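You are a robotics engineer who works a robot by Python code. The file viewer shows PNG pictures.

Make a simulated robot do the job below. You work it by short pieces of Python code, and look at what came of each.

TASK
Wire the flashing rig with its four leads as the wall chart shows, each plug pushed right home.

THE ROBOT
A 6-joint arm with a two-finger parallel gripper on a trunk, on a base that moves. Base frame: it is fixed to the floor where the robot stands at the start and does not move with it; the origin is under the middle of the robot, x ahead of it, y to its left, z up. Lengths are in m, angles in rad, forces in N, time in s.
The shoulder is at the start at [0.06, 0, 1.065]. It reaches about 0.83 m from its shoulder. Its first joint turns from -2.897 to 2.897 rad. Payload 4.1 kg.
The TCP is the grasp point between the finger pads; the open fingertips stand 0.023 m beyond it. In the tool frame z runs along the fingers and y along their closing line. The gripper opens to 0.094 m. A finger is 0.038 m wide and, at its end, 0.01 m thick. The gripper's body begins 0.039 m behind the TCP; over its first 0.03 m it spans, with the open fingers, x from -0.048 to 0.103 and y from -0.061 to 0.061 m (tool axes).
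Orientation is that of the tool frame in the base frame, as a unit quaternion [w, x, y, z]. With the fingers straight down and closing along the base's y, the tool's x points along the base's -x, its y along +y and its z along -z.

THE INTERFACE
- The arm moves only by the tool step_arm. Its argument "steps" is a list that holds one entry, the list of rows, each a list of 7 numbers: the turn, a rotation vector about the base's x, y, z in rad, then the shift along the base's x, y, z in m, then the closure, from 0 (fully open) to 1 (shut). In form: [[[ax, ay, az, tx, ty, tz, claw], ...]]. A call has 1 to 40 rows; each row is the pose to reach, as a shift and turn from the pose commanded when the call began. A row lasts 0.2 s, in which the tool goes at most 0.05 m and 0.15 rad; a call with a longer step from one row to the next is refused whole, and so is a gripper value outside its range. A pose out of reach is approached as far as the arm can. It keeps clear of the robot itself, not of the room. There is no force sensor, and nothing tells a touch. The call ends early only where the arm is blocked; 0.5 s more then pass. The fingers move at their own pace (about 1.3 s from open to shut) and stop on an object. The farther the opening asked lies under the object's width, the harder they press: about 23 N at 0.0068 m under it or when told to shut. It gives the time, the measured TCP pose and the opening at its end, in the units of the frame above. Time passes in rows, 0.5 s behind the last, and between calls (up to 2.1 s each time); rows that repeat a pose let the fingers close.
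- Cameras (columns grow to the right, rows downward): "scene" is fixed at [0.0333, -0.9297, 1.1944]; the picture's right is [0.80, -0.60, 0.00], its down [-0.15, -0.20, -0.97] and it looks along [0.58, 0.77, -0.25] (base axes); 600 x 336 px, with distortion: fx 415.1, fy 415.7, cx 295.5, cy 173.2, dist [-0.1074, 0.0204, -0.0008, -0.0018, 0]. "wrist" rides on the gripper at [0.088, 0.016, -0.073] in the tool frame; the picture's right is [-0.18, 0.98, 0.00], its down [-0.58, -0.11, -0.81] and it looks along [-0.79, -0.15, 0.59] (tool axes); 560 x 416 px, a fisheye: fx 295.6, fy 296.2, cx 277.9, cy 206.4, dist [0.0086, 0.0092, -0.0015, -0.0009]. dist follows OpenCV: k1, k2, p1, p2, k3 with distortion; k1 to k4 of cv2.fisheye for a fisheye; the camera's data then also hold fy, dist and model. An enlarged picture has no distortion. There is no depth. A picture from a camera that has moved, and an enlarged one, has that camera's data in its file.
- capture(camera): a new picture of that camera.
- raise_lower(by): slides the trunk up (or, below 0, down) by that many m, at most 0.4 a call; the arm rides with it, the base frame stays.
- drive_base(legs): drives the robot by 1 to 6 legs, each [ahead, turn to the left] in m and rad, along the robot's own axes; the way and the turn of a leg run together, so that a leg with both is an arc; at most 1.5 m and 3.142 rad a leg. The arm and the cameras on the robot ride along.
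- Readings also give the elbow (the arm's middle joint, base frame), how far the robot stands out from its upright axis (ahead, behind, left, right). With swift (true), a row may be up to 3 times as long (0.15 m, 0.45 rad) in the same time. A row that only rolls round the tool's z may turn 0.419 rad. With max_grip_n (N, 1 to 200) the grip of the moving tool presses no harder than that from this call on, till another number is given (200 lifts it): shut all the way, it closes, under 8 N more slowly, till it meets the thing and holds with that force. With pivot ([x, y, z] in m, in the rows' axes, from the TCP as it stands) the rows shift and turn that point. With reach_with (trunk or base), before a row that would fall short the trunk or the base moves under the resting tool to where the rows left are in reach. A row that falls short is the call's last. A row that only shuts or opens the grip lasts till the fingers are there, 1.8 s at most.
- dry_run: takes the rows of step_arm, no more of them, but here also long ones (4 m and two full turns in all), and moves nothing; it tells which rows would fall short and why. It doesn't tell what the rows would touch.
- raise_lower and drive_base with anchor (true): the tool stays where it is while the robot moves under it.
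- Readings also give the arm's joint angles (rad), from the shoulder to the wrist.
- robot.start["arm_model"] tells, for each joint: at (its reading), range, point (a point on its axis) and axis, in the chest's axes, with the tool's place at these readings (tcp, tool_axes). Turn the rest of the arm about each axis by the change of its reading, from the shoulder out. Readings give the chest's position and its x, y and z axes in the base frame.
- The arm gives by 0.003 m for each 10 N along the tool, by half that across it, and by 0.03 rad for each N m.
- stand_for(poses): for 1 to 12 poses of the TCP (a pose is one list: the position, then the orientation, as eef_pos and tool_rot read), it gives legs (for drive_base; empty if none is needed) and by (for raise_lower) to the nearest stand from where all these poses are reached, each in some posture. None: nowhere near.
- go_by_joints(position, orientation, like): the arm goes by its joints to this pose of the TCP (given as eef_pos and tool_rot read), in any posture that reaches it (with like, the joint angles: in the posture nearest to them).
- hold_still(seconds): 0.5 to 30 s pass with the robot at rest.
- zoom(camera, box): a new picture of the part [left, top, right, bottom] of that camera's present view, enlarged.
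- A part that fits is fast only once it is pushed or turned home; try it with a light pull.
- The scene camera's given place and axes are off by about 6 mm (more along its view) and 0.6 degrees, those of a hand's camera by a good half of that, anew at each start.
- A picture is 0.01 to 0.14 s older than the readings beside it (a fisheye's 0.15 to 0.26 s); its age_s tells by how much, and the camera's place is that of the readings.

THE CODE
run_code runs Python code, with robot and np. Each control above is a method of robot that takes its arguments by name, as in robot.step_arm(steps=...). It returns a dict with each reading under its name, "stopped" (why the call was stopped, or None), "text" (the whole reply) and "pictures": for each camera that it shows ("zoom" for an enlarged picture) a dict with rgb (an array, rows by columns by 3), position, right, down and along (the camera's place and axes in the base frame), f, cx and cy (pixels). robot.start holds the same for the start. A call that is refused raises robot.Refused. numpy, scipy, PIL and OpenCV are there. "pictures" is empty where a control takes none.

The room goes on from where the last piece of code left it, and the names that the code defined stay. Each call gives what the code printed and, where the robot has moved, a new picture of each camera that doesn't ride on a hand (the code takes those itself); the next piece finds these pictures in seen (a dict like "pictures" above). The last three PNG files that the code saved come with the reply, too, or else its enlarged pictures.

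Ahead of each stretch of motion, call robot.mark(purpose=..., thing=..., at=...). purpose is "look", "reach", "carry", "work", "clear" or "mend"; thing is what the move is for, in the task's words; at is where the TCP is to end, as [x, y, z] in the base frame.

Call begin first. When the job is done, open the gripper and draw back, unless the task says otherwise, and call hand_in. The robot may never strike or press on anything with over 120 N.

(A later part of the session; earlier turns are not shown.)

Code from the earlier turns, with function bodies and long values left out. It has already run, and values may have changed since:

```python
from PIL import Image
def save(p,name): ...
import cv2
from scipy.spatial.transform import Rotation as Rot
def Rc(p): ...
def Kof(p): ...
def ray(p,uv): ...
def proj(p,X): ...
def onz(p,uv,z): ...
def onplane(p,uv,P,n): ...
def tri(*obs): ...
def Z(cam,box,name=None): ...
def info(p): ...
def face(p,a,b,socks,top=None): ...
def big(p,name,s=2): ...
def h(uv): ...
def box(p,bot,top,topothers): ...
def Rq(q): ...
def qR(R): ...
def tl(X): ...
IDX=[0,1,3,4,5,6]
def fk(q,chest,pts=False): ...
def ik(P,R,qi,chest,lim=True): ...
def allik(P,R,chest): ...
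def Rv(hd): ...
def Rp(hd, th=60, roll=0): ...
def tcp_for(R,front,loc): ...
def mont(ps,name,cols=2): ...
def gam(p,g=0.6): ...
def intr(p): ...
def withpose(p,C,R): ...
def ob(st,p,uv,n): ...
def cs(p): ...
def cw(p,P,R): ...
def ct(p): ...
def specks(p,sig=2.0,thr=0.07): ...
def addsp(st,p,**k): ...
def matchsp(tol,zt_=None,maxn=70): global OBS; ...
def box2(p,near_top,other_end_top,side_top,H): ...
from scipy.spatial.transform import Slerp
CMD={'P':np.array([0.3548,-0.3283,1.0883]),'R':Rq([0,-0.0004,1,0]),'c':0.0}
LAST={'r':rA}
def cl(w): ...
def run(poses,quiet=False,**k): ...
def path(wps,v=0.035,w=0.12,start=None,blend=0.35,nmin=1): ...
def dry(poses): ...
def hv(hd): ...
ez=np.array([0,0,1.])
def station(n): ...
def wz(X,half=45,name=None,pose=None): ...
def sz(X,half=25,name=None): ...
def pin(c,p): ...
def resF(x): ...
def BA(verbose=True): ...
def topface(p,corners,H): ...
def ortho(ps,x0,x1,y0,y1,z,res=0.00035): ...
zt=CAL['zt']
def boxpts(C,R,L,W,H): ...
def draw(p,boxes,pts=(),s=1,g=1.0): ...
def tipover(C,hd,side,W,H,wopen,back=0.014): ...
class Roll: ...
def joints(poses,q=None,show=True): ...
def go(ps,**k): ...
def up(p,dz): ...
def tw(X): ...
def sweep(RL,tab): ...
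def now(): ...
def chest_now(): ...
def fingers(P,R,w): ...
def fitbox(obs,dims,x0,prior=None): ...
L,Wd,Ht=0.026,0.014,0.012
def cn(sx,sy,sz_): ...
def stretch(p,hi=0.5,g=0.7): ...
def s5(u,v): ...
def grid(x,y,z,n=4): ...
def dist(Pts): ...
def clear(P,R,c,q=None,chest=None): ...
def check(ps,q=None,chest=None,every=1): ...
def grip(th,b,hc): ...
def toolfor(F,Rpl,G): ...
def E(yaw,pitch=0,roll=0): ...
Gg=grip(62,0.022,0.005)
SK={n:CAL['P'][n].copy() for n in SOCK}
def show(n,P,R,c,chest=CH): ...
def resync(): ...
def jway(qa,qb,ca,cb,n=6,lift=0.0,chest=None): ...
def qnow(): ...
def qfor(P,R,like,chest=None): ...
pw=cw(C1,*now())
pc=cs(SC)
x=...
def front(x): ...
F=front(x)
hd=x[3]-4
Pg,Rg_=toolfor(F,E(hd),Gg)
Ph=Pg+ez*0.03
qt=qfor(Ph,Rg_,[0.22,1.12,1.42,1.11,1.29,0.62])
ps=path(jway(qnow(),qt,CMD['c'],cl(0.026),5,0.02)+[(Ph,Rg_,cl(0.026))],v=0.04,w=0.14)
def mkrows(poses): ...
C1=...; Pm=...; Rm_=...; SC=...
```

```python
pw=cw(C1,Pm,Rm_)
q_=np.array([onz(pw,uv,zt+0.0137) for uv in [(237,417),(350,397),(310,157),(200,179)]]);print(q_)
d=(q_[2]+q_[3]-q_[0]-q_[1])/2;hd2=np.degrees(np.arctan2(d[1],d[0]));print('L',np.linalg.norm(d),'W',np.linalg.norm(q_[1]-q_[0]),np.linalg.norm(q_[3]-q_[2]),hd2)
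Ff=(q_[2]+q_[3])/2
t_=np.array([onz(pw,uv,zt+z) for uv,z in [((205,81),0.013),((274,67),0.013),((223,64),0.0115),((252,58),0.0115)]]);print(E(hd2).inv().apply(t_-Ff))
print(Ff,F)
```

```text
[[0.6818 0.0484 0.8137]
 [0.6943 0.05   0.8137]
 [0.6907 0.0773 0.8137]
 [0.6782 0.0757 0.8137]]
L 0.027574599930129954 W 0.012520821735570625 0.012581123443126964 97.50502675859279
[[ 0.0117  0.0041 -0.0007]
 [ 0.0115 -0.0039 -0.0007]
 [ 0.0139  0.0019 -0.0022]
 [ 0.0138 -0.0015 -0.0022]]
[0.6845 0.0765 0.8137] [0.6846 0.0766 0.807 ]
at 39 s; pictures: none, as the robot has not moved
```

```python
L=0.0275;TL=0.0138
Gg=grip(62,0.023,0.005)
for n in ('PHONE','DATA'):
    Rpl=E(0,7.5,88);show(n,*toolfor(SK[n]-Rpl.apply([TL,0,0]),Rpl,Gg),cl(0.012))
OFF=Pm-CMD['P']
F=np.array([0.6845,0.0765,zt+0.007]);hd=95
Pg,Rg_=toolfor(F,E(hd),Gg);Pg=Pg-OFF
ps=path([(Pg,Rg_,cl(0.026))],v=0.012)
ps[-1]=(ps[-1][0],ps[-1][1],1.0)
ps+=[(Pg,Rg_,1.0)]
robot.mark(purpose='reach',thing='green lead',at=(Pg+OFF).tolist())
if go(ps):
    Pm,Rm_=now();print(Pm-CMD['P'])
    C1=wz(F,55,'a.png');SC=sz(F,30);big(SC,'b.png')
```

```text
PHONE [ 0.58  1.11  1.65 -1.14 -1.27 -1.19] [(4.3, 'rail', 'table'), (7.1, 'body', 'table'), (11.7, 'drum', 'table'), (16.5, 'finger', 'flasher')]
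PHONE [0.58 1.11 1.65 2.   1.27 1.95] [(4.3, 'rail', 'table'), (7.1, 'body', 'table'), (11.7, 'drum', 'table'), (16.5, 'finger', 'flasher')]
DATA [ 0.76  1.25  1.3  -1.38 -1.29 -0.96] [(4.3, 'rail', 'table'), (5.1, 'drum', 'table'), (7.1, 'body', 'table'), (16.7, 'finger', 'dock')]
DATA [0.76 1.25 1.3  1.76 1.29 2.19] [(4.3, 'rail', 'table'), (5.1, 'drum', 'table'), (7.1, 'body', 'table'), (16.7, 'finger', 'dock')]
t 40.6 stopped None rows 6 cmd [0.6868 0.0419 0.8289] meas-cmd mm [-0.1  0.1  0.8] rot mrad [0.3 2.6 1.8] fk-cmd [0.1 0.3 0.1] [-0.1  3.7  0. ] open 0.0127 q [0.215, 1.152, 0.0, 1.339, 1.04, 1.356, 0.637] [-0.495, 0.095]
[-0.0004  0.0004  0.001 ]
at 41 s; pictures: scene, a.png, b.png
```

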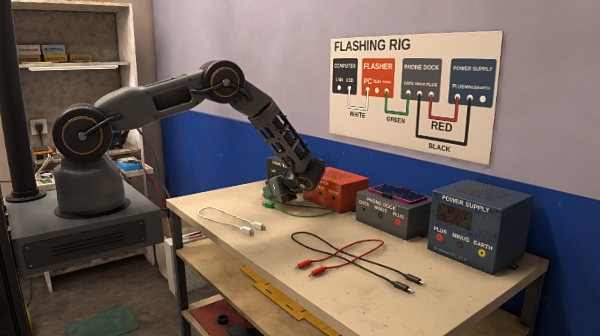

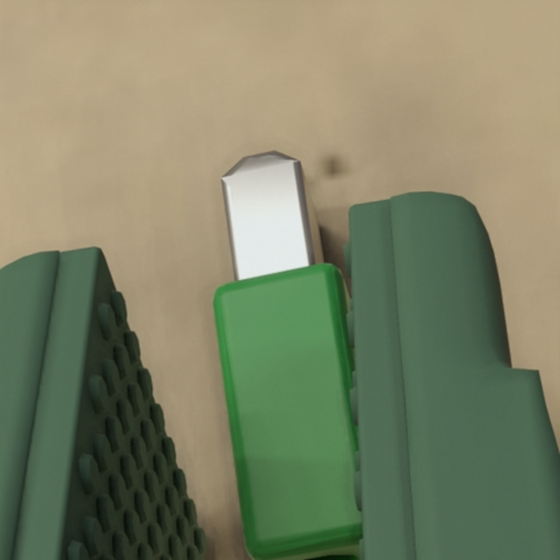

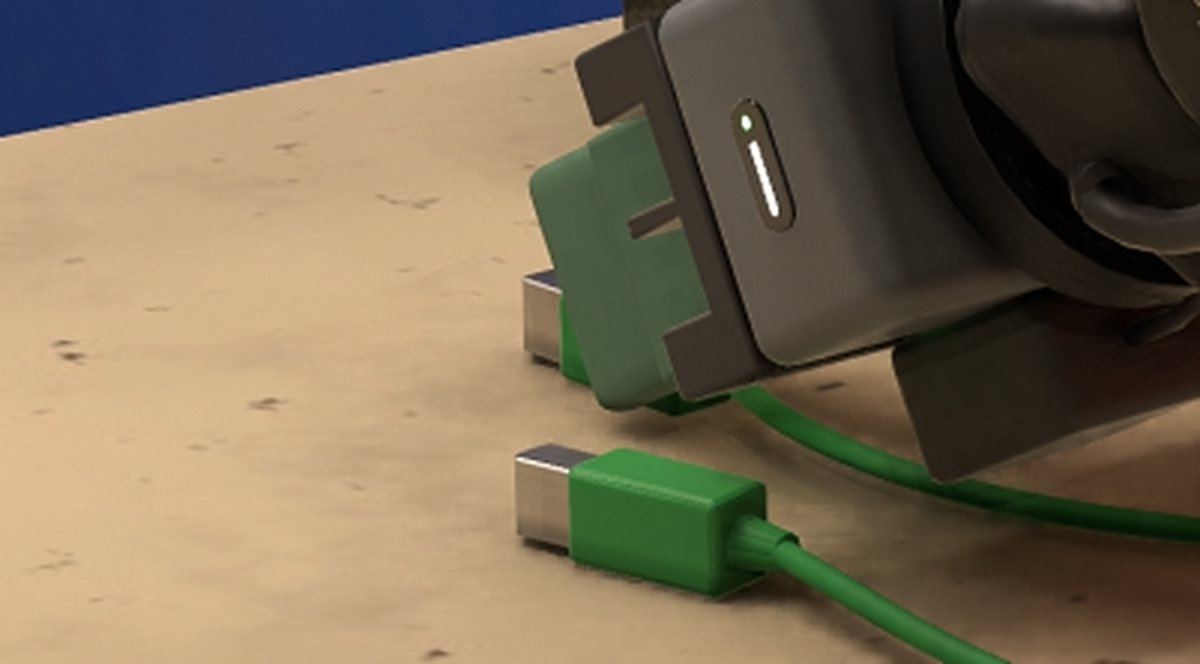

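```python
def wp(F,yaw,pitch=0,roll=0,c=1.0,G=None):
    P,R=toolfor(F,E(yaw,pitch,roll),G or Gg);return (P-OFF,R,c)
OFF=np.array([0,0.0003,0.0008])
pre=SK['PHONE']-E(0,7.5,88).apply([TL+0.012,0,0])+ez*0.008
ps=[(CMD['P'],CMD['R'],1.0)]+path([wp([0.682,0.074,0.845],93),wp([0.69,0.01,0.875],55,0,15),wp([0.705,-0.09,0.872],18,4,60),wp(pre,0,7.5,88)],v=0.03,w=0.11)
check(ps,every=2)
```

```text
0 [0.687 0.042 0.829] [0.22 1.15 1.34 1.04 1.35 0.63] dq 0.00   [(1.3, 'finger', 'table'), (8.1, 'block', 'table')]
2 [0.684 0.04  0.858] [0.22 1.06 1.41 1.05 1.35 0.65] dq 0.06   [(25.9, 'body', 'flasher'), (27.5, 'rail', 'flasher')]
4 [0.682 0.023 0.874] [0.27 0.98 1.53 1.15 1.29 0.71] dq 0.06   [(38.5, 'rail', 'flasher'), (40.9, 'body', 'flasher')]
6 [0.679 0.005 0.883] [0.31 0.92 1.65 1.25 1.22 0.78] dq 0.06   [(49.3, 'rail', 'flasher'), (54.7, 'finger', 'table')]
8 [ 0.677 -0.014  0.891] [0.35 0.86 1.74 1.36 1.16 0.86] dq 0.05   [(60.1, 'rail', 'flasher'), (61.9, 'finger', 'table')]
10 [ 0.676 -0.034  0.894] [0.4  0.85 1.79 1.44 1.15 0.96] dq 0.06   [(61.4, 'finger', 'flasher'), (64.5, 'rail', 'flasher')]
12 [ 0.676 -0.054  0.892] [0.44 0.86 1.79 1.5  1.17 1.1 ] dq 0.07   [(58.2, 'finger', 'flasher'), (61.7, 'block', 'table')]
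14 [ 0.677 -0.074  0.89 ] [0.48 0.88 1.79 1.55 1.19 1.24] dq 0.07   [(55.3, 'rail', 'table'), (55.4, 'finger', 'flasher')]
16 [ 0.678 -0.095  0.888] [0.52 0.9  1.79 1.61 1.2  1.39] dq 0.08   [(49.3, 'rail', 'table'), (53.8, 'finger', 'flasher')]
18 [ 0.68  -0.115  0.884] [0.55 0.92 1.79 1.67 1.2  1.55] dq 0.07   [(43.6, 'rail', 'table'), (48.5, 'body', 'table')]
20 [ 0.686 -0.132  0.876] [0.57 0.96 1.77 1.76 1.23 1.68] dq 0.06   [(34.2, 'rail', 'table'), (38.5, 'body', 'table')]
22 [ 0.695 -0.148  0.866] [0.59 1.02 1.74 1.87 1.26 1.8 ] dq 0.06   [(23.3, 'rail', 'table'), (26.7, 'body', 'table')]
24 [ 0.702 -0.162  0.857] [0.59 1.07 1.71 1.97 1.28 1.92] dq 0.05   [(15.1, 'rail', 'table'), (18.1, 'body', 'table')]
25 [ 0.704 -0.164  0.856] [0.59 1.07 1.71 1.99 1.28 1.93] dq 0.02   [(13.0, 'rail', 'table'), (15.9, 'body', 'table')]
at 41 s; pictures: none, as the robot has not moved
```

```python
robot.mark(purpose='carry',thing='green lead',at=(ps[-1][0]+OFF).tolist())
if go(ps):
    Pm,Rm_=now();print(Pm-CMD['P'])
    C1=wz(SK['PHONE']-[0.010,0,-0.003],50,'a.png')
    big(Z('scene',[200,160,420,290]),'b.png')
    WC=robot.capture(camera='wrist')['pictures']['wrist'];save(WC,'c.png')
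```

```text
t 46.2 stopped None rows 26 cmd [ 0.7035 -0.1644  0.8556] meas-cmd mm [ 0.9 -0.3  0.7] rot mrad [-3.   1.   2.3] fk-cmd [0.8 0.2 0.4] [-3.8 -1.7  0.5] open 0.0118 q [0.59, 1.073, 0.0, 1.707, 1.988, 1.279, 1.93] [-0.495, 0.095]
[0.0004 0.0002 0.0012]
at 46 s; pictures: scene, a.png, b.png, c.png
```

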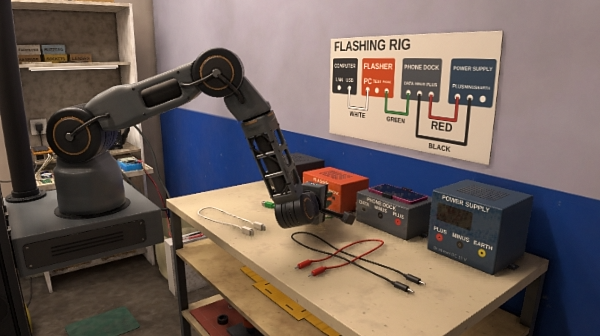

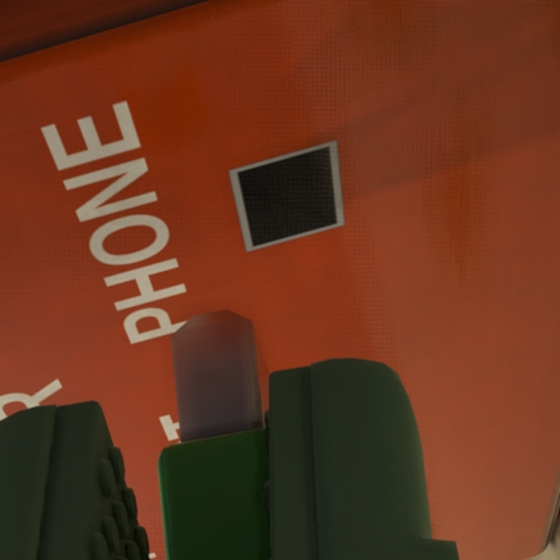

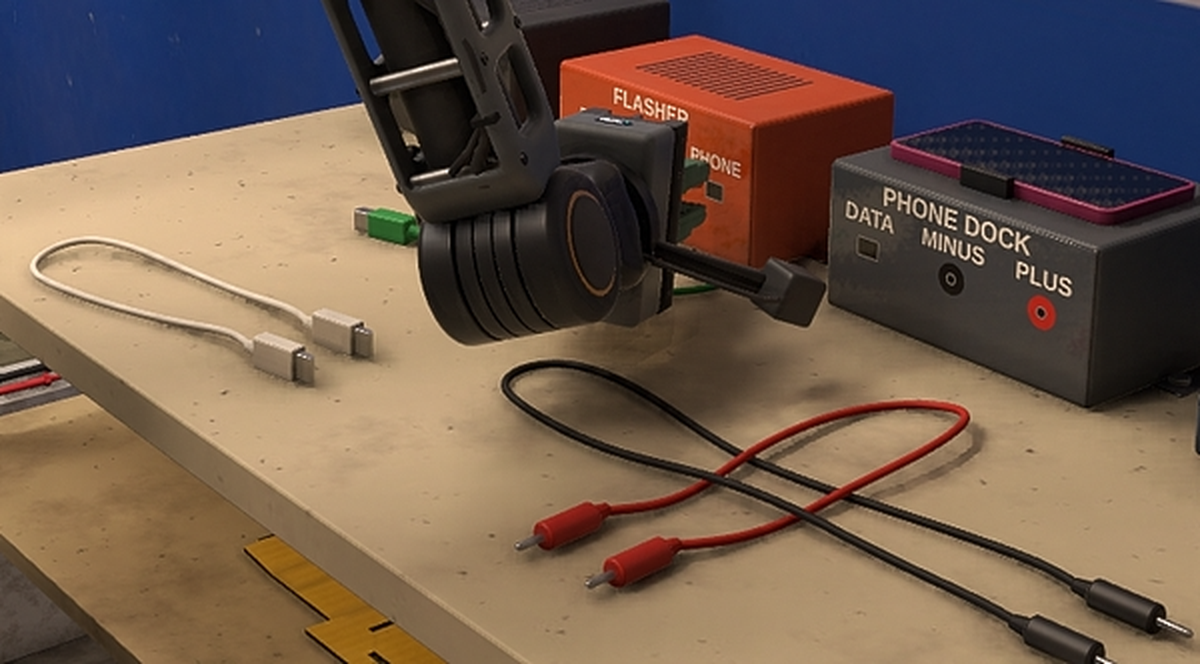

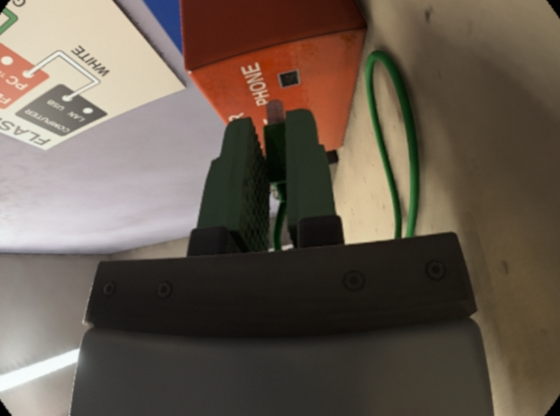

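```python
def plugboxes(F,Rpl,W,H,tw_,th_,L_=None,TL_=None):
    L_=L_ or L;TL_=TL_ or TL
    return [boxpts(F+Rpl.apply([-L_/2,0,0]),Rpl,L_,W,H),boxpts(F+Rpl.apply([(TL_-0.0022)/2,0,0]),Rpl,TL_-0.0022,tw_,th_)]
def plugfrom(P,R,G): Rpl=R*G[1].inv();return P-Rpl.apply(G[0]),Rpl
def sockbox(S,w,hh): return boxpts(S,Rot.identity(),0,w,hh)
Fp,Rpl=plugfrom(Pm,Rm_,Gg);print(Fp,Rpl.as_euler('ZYX',degrees=True))
pw=cw(C1,Pm,Rm_)
bx=plugboxes(Fp,Rpl,0.012,0.014,0.008,0.012)+[sockbox(SK['PHONE'],0.0142,0.0102)]
Image.fromarray(draw(pw,bx,[Fp+Rpl.apply([TL,0,0])],s=2,g=0.6)).save('a.png')
SC=sz(SK['PHONE']-[0.015,0,0],20);Image.fromarray(draw(cs(SC),bx+fingers(Pm,Rm_,0.0118),s=2,g=0.6)).save('b.png')
big({'rgb':gam(SC)},'c.png')
```

```text
[ 0.7379 -0.1416  0.8514] [ 0.0354  7.4548 87.7937]
at 46 s; pictures: a.png, b.png, c.png
```

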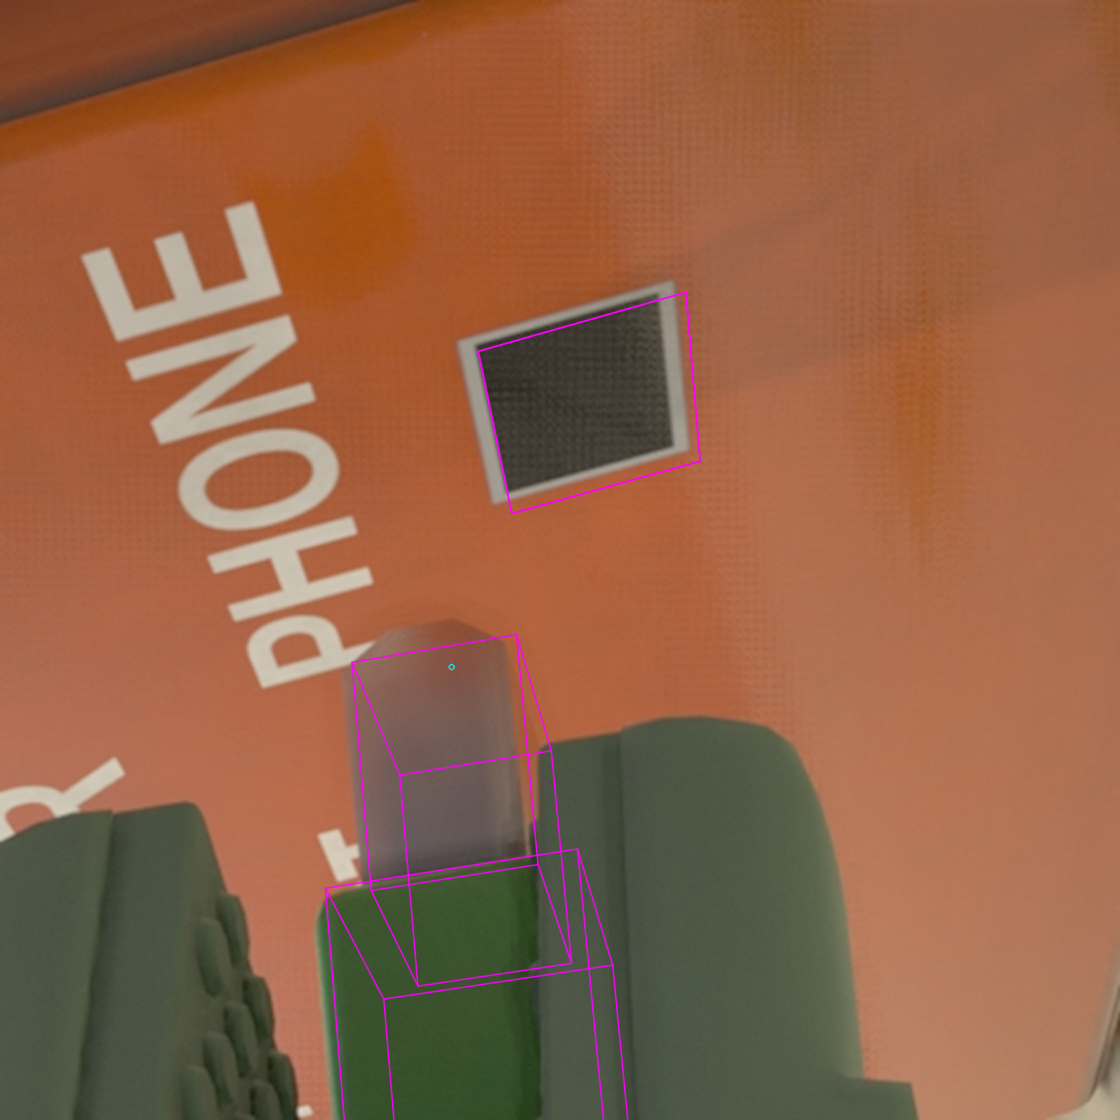

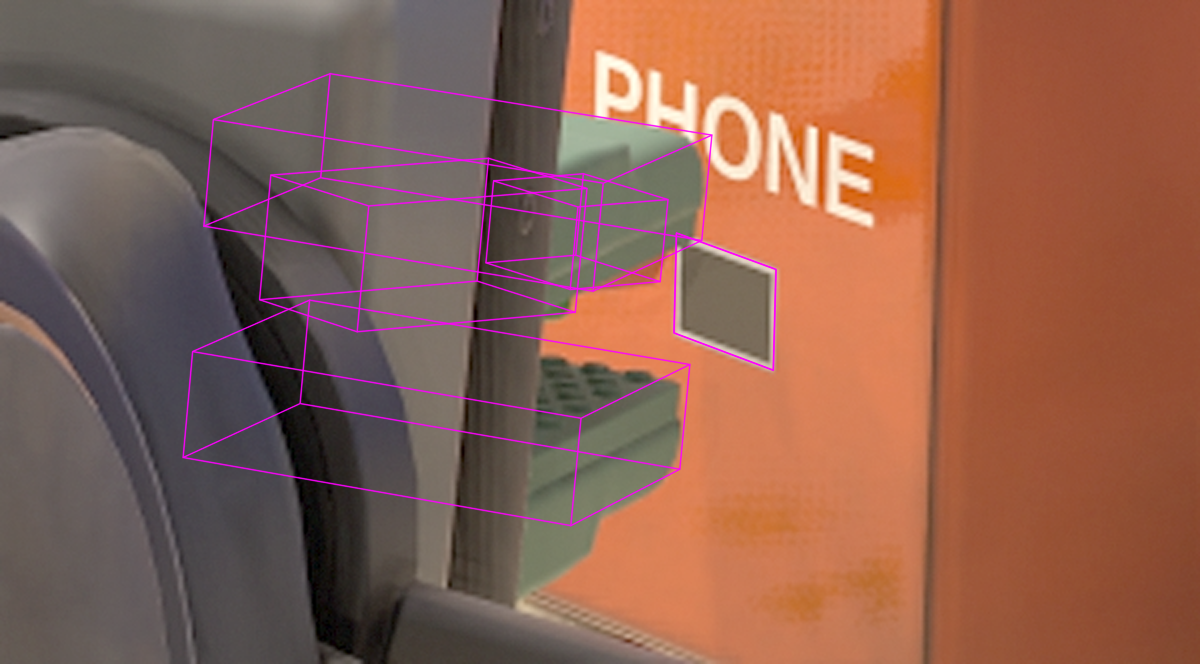

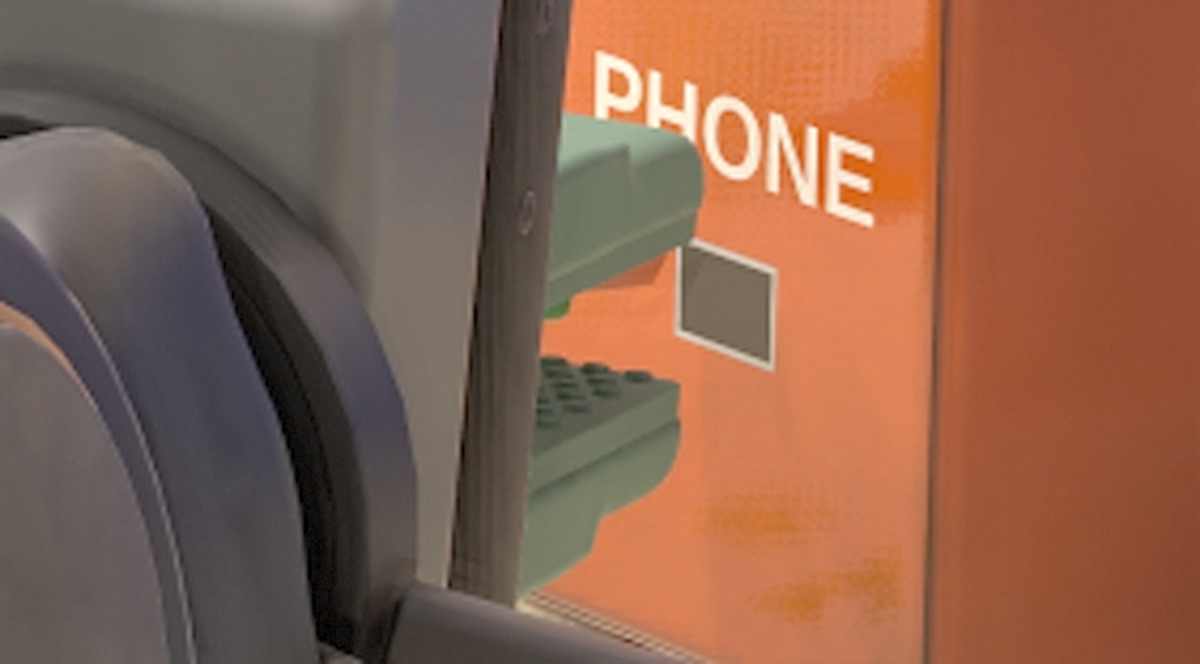

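```python
def tipwp(T,yaw,pitch,roll,c=1.0,G=None,TL_=None):
    Rp_=E(yaw,pitch,roll);P,R=toolfor(np.array(T)-Rp_.apply([TL_ or TL,0,0]),Rp_,G or Gg)
    return (P-OFF,ROFF.inv()*R,c)
def setoff():
    global OFF,ROFF,Pm,Rm_
    Pm,Rm_=now();OFF=Pm-CMD['P'];ROFF=Rm_*CMD['R'].inv()
setoff()
print([onz(cw(WC,Pm,Rm_),uv,zt+0.003) for uv in [(378,52),(400,100),(415,170),(410,237),(378,130),(398,237)]])
Se=SK['PHONE']+[0.0005,-0.0003,0.00035]
ps=path([tipwp(Se+[-0.0025,0,-0.0002],0,8,90)],v=0.006,w=0.03)
check(ps,every=9)
robot.mark(purpose='carry',thing='green lead',at=(ps[-1][0]+OFF).tolist())
def look(S,G,dims,sock,name='a.png',half=40,scene=True,TL_=None,L_=None):
    global C1,SC,pw,Fp,Rpl,Pm,Rm_
    Pm,Rm_=now();Fp,Rpl=plugfrom(Pm,Rm_,G);print('off',Pm-CMD['P'],'tip-S',Fp+Rpl.apply([TL_ or TL,0,0])-S,Rpl.as_euler('ZYX',degrees=True))
    C1=wz(S-[0.004,0,0],half,pose=(Pm,Rm_));pw=cw(C1,Pm,Rm_);bx=plugboxes(Fp,Rpl,*dims,L_,TL_)[1:]+[sockbox(S,*sock)]
    mont([cv2.resize(gam(C1),None,fx=1.5,fy=1.5,interpolation=cv2.INTER_CUBIC),draw(pw,bx,s=1.5,g=0.6)],name)
    if scene: SC=sz(S-[0.01,0,0],20);Image.fromarray(draw(cs(SC),[],s=2,g=0.6)).save('b.png')
DG=(0.012,0.014,0.008,0.012);SG=(0.0144,0.0104)
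if go(ps): look(Se,Gg,DG,SG);big(Z('scene',[250,180,380,255]),'c.png')
```

```text
[array([ 0.7496, -0.1711,  0.803 ]), array([ 0.7252, -0.1725,  0.803 ]), array([ 0.6993, -0.1636,  0.803 ]), array([ 0.674 , -0.1353,  0.803 ]), array([ 0.7292, -0.1329,  0.803 ]), array([ 0.6749, -0.1145,  0.803 ])]
0 [ 0.704 -0.164  0.855] [0.59 1.08 1.7  1.99 1.28 1.94] dq 0.01   [(12.1, 'rail', 'table'), (14.9, 'body', 'table')]
4 [ 0.713 -0.165  0.845] [0.58 1.12 1.65 2.   1.28 1.98] dq 0.00   [(1.6, 'rail', 'table'), (4.1, 'body', 'table')]
t 47.5 stopped None rows 5 cmd [ 0.713  -0.1646  0.8454] meas-cmd mm [ 0.  -0.2  1.3] rot mrad [-5.  -2.5  0.5] fk-cmd [ 1.1  0.3 -0.3] [-3.4 -1.5  2.7] open 0.0118 q [0.579, 1.121, 0.0, 1.649, 1.998, 1.281, 1.976] [-0.495, 0.095]
off [0.0003 0.0003 0.0009] tip-S [-0.0026  0.0001 -0.0004] [ 0.0483  7.9382 89.9802]
at 48 s; pictures: scene, a.png, b.png, c.png
```

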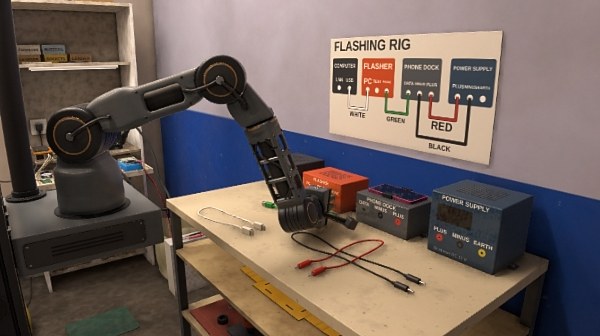

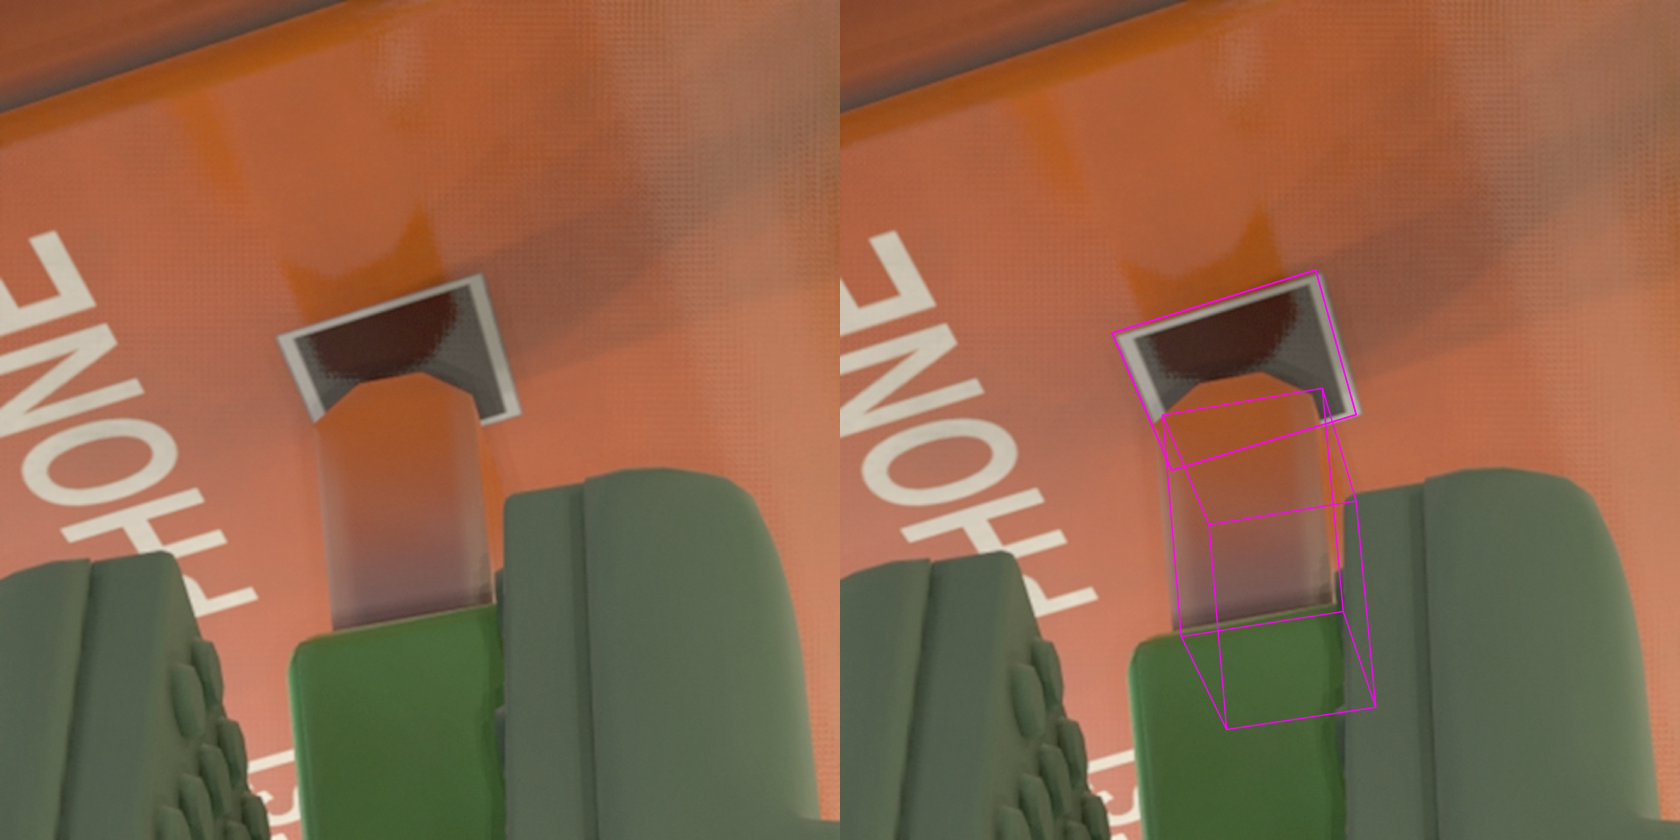

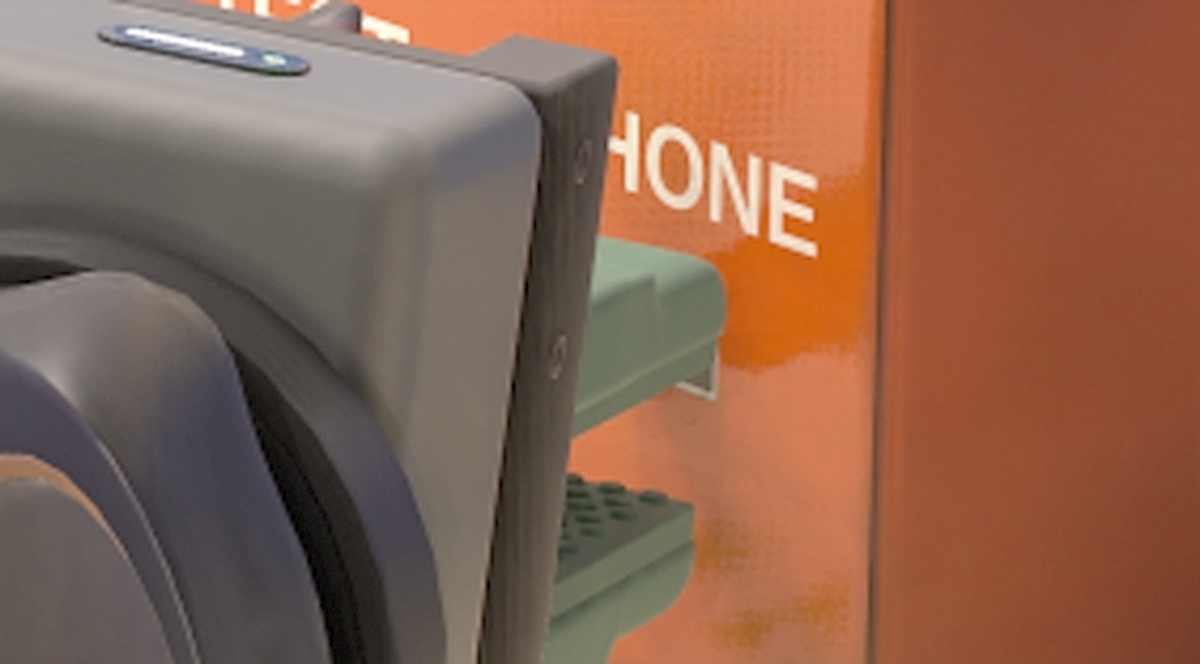

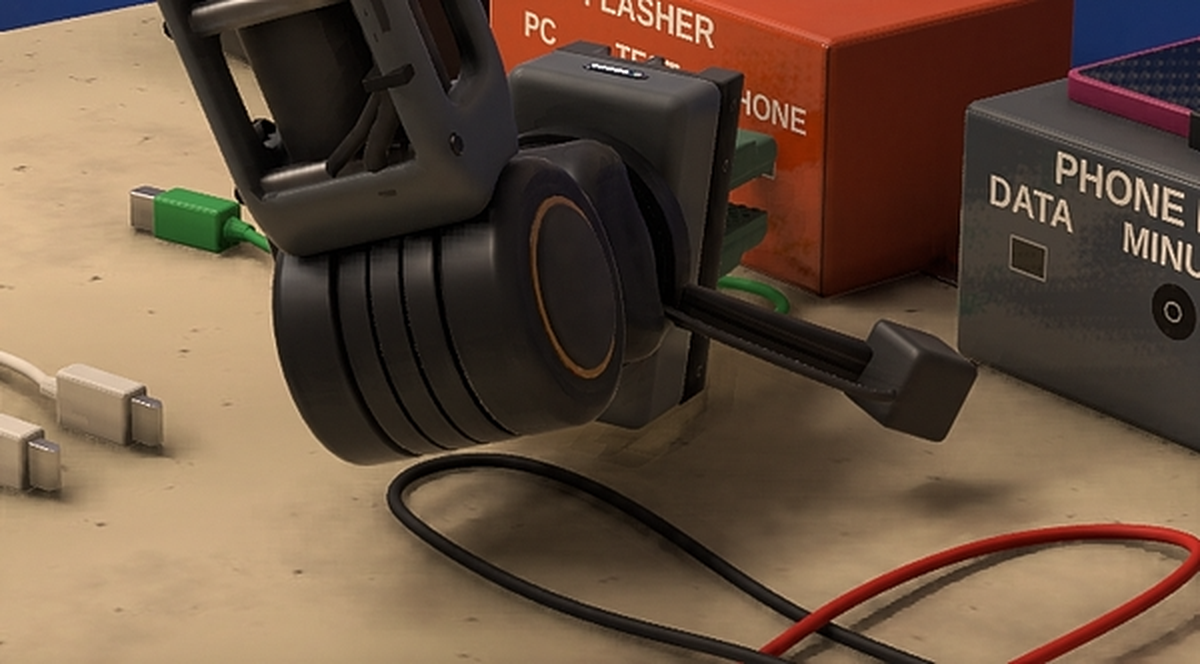

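```python
setoff()
Se=SK['PHONE']+[0.0005,-0.0003,-0.0002]
ps=path([tipwp(Se+[0.0035,0,-0.0002],0,8.2,90),tipwp(Se+[0.009,0,-0.0005],0,8.3,90)],v=0.003,w=0.03)
check(ps,every=9)
robot.mark(purpose='work',thing='green lead',at=(ps[-1][0]+OFF).tolist())
if go(ps): look(Se,Gg,DG,SG,scene=False)
```

```text
0 [ 0.714 -0.165  0.845] [0.58 1.12 1.65 2.   1.28 1.98] dq 0.00   [(1.6, 'rail', 'table'), (4.1, 'body', 'table')]
5 [ 0.725 -0.165  0.845] [0.57 1.13 1.61 2.   1.26 2.01] dq 0.00   [(1.4, 'rail', 'table'), (4.1, 'body', 'table')]
t 49.1 stopped None rows 6 cmd [ 0.7246 -0.1647  0.8451] meas-cmd mm [-2.5 -0.   0.1] rot mrad [ 3.4 -3.7 10.2] fk-cmd [-1.1 -0.8  0.5] [ 3.  -4.2  8.1] open 0.0118 q [0.571, 1.134, 0.0, 1.609, 1.993, 1.269, 2.009] [-0.495, 0.095]
off [-0.002  -0.0003  0.001 ] tip-S [ 0.0065 -0.0003 -0.0001] [ 0.4494  8.1734 90.407 ]
at 49 s; pictures: scene, a.png
```

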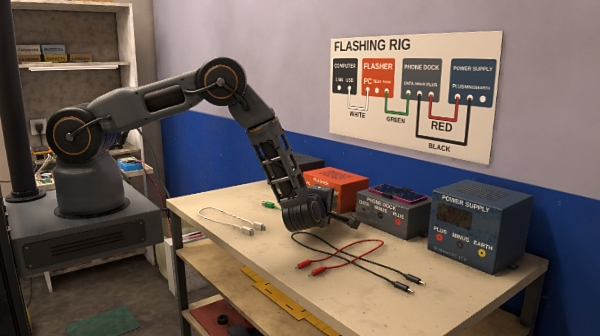

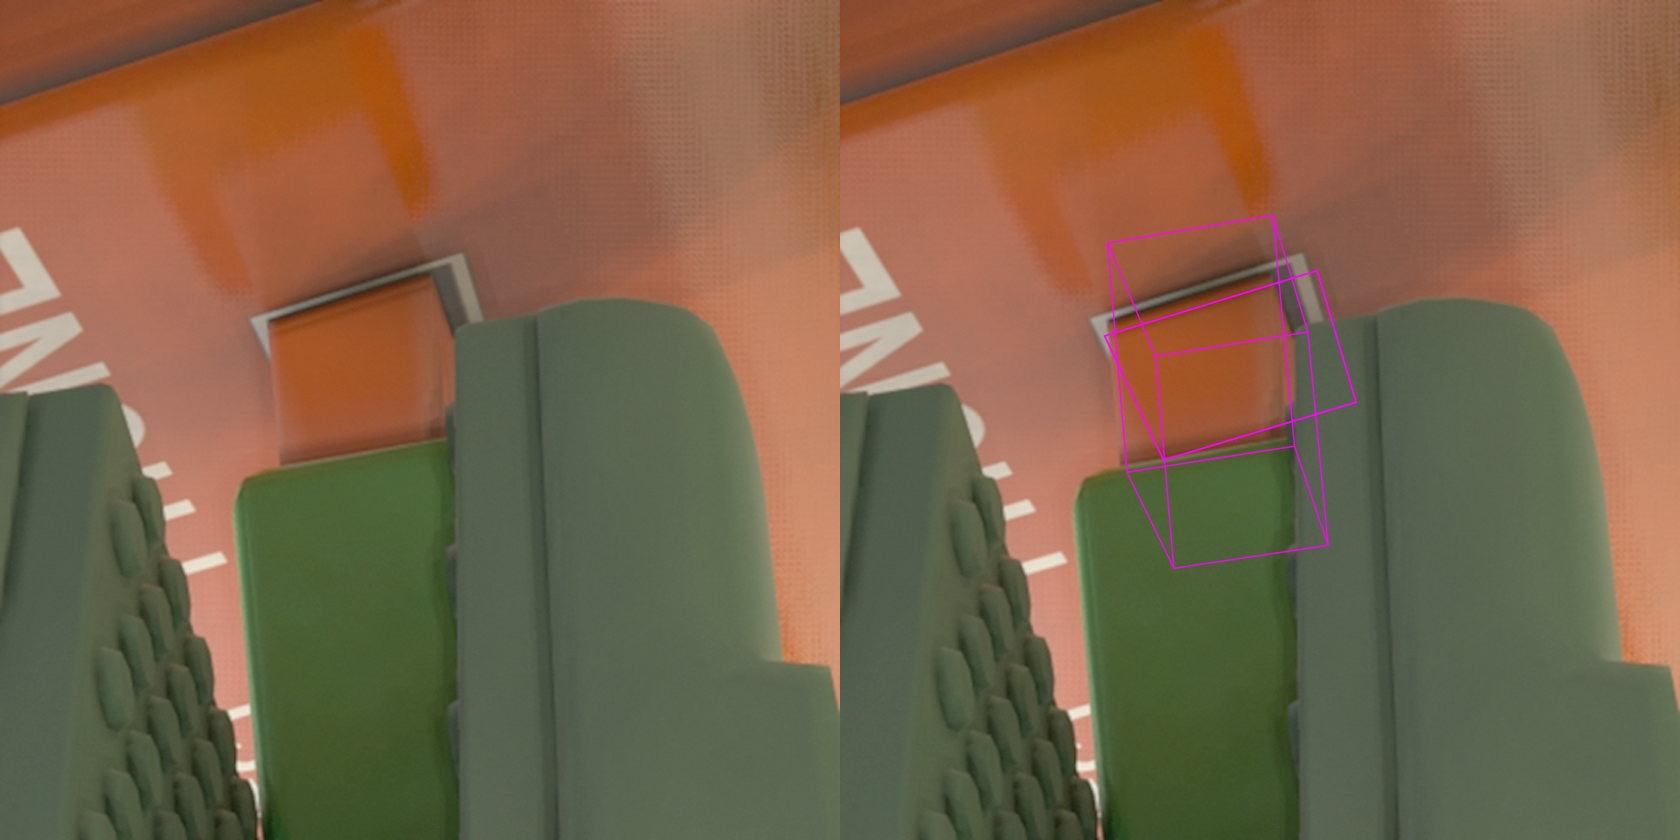

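```python
P_,R_,c_=CMD['P'].copy(),CMD['R'],1.0
ps=[(P_+np.array([d,0,-0.0002*d/0.003]),R_,1.0) for d in (0.001,0.002,0.003)]
robot.mark(purpose='work',thing='green lead',at=(ps[-1][0]).tolist())
if go(ps): look(Se,Gg,DG,SG,scene=False)
```

```text
t 49.8 stopped None rows 3 cmd [ 0.7276 -0.1647  0.8449] meas-cmd mm [-4.8  0.1  1.2] rot mrad [ 3.  -1.9 12.2] fk-cmd [-3.1 -1.2  0.9] [ 2.8 -0.9 10.4] open 0.0118 q [0.571, 1.134, 0.0, 1.604, 1.988, 1.265, 2.016] [-0.495, 0.095]
off [-0.0041 -0.0006  0.0017] tip-S [ 0.0074 -0.0004  0.0002] [ 0.5735  8.3385 90.3939]
at 50 s; pictures: scene, a.png
```

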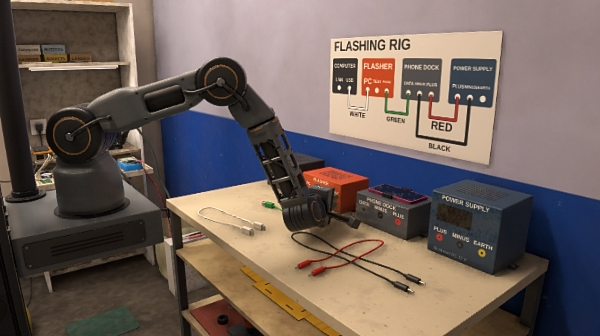

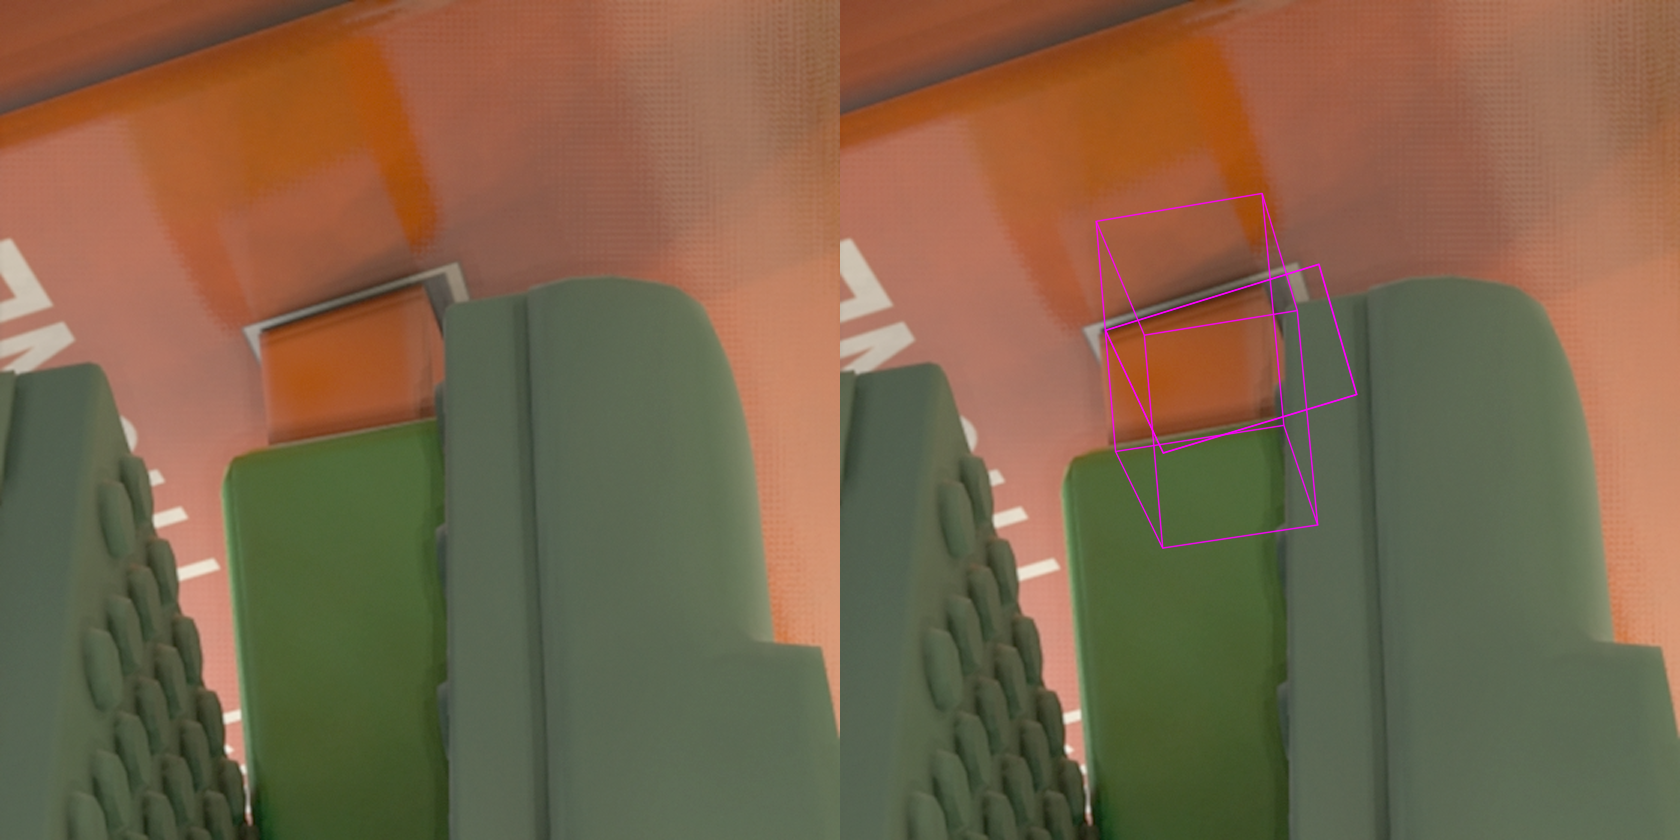

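```python
OFF=np.array([0.0002,0.0002,0.0008]);ROFF=Rot.identity()
Gu=grip(58,0.0225,0.009)
def gblend(Ga,Gb,t): return Ga[0]*(1-t)+Gb[0]*t,Slerp([0,1],Rot.concatenate([Ga[1],Gb[1]]))(t)
def unroll(S,depth,roll0,pitch0,Ga,Gb,w,TL_=None):
    T=S+np.array([depth,0,0]);c=cl(w);sg=np.sign(roll0)
    return path([tipwp(T+ez*0.001,0,pitch0,sg*70,c,Ga,TL_),tipwp(T+ez*0.0005,0,pitch0*0.4,sg*45,c,gblend(Ga,Gb,0.3),TL_),tipwp(T,0,0,0,c,Gb,TL_)],v=0.02,w=0.13,start=START)
P_=CMD['P']+[-0.0035,0,0.0004]
ps=[(CMD['P']+[-0.002,0,0.0002],CMD['R'],1.0),(P_,CMD['R'],cl(0.034))]
START=ps[-1]
ps+=unroll(Se,0.0075,90,8.3,Gg,Gu,0.034)
check(ps,every=2)
robot.mark(purpose='reach',thing='green lead',at=(ps[-1][0]+OFF).tolist())
if go(ps):
    look(Se,Gu,(0.014,0.012,0.012,0.008),SG,half=55);big(Z('scene',[250,180,380,255]),'c.png')
```

```text
0 [ 0.726 -0.165  0.845] [0.57 1.13 1.61 2.   1.26 2.01] dq 0.02   [(1.4, 'rail', 'table'), (4.1, 'body', 'table')]
2 [ 0.724 -0.165  0.846] [0.57 1.12 1.62 2.   1.25 1.98] dq 0.02   [(3.6, 'rail', 'table'), (6.0, 'finger', 'flasher')]
4 [ 0.724 -0.164  0.852] [0.56 1.06 1.66 1.96 1.14 1.83] dq 0.09   [(5.8, 'finger', 'flasher'), (11.8, 'rail', 'table')]
6 [ 0.724 -0.161  0.855] [0.54 1.   1.7  1.96 1.03 1.62] dq 0.11   [(6.4, 'finger', 'flasher'), (17.3, 'rail', 'table')]
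8 [ 0.724 -0.158  0.857] [0.51 0.96 1.74 2.01 0.94 1.37] dq 0.13   [(7.5, 'finger', 'flasher'), (17.4, 'finger', 'table')]
10 [ 0.725 -0.154  0.857] [0.48 0.91 1.8  2.11 0.84 1.11] dq 0.14   [(8.0, 'finger', 'flasher'), (18.6, 'finger', 'table')]
12 [ 0.725 -0.149  0.858] [0.43 0.87 1.85 2.27 0.73 0.8 ] dq 0.16   [(8.1, 'finger', 'flasher'), (21.5, 'finger', 'table')]
14 [ 0.725 -0.144  0.858] [0.37 0.84 1.89 2.51 0.66 0.43] dq 0.19   [(8.2, 'finger', 'flasher'), (26.5, 'finger', 'table')]
16 [ 0.725 -0.142  0.858] [0.35 0.83 1.91 2.64 0.65 0.22] dq 0.05   [(8.3, 'finger', 'flasher'), (29.7, 'finger', 'table')]
t 53.6 stopped None rows 17 cmd [ 0.7252 -0.142   0.858 ] meas-cmd mm [ 0.5  0.5 -0.4] rot mrad [-2.7 -0.9  0.8] fk-cmd [ 0.5  0.4 -0.5] [-2.6 -0.7  0.6] open 0.0341 q [0.344, 0.833, 0.0, 1.909, 2.648, 0.646, 0.216] [-0.495, 0.095]
off [0.0001 0.0007 0.0002] tip-S [ 0.0074  0.0004 -0.0005] [ 0.0363 -0.0446 -0.152 ]
at 54 s; pictures: scene, a.png, b.png, c.png
```

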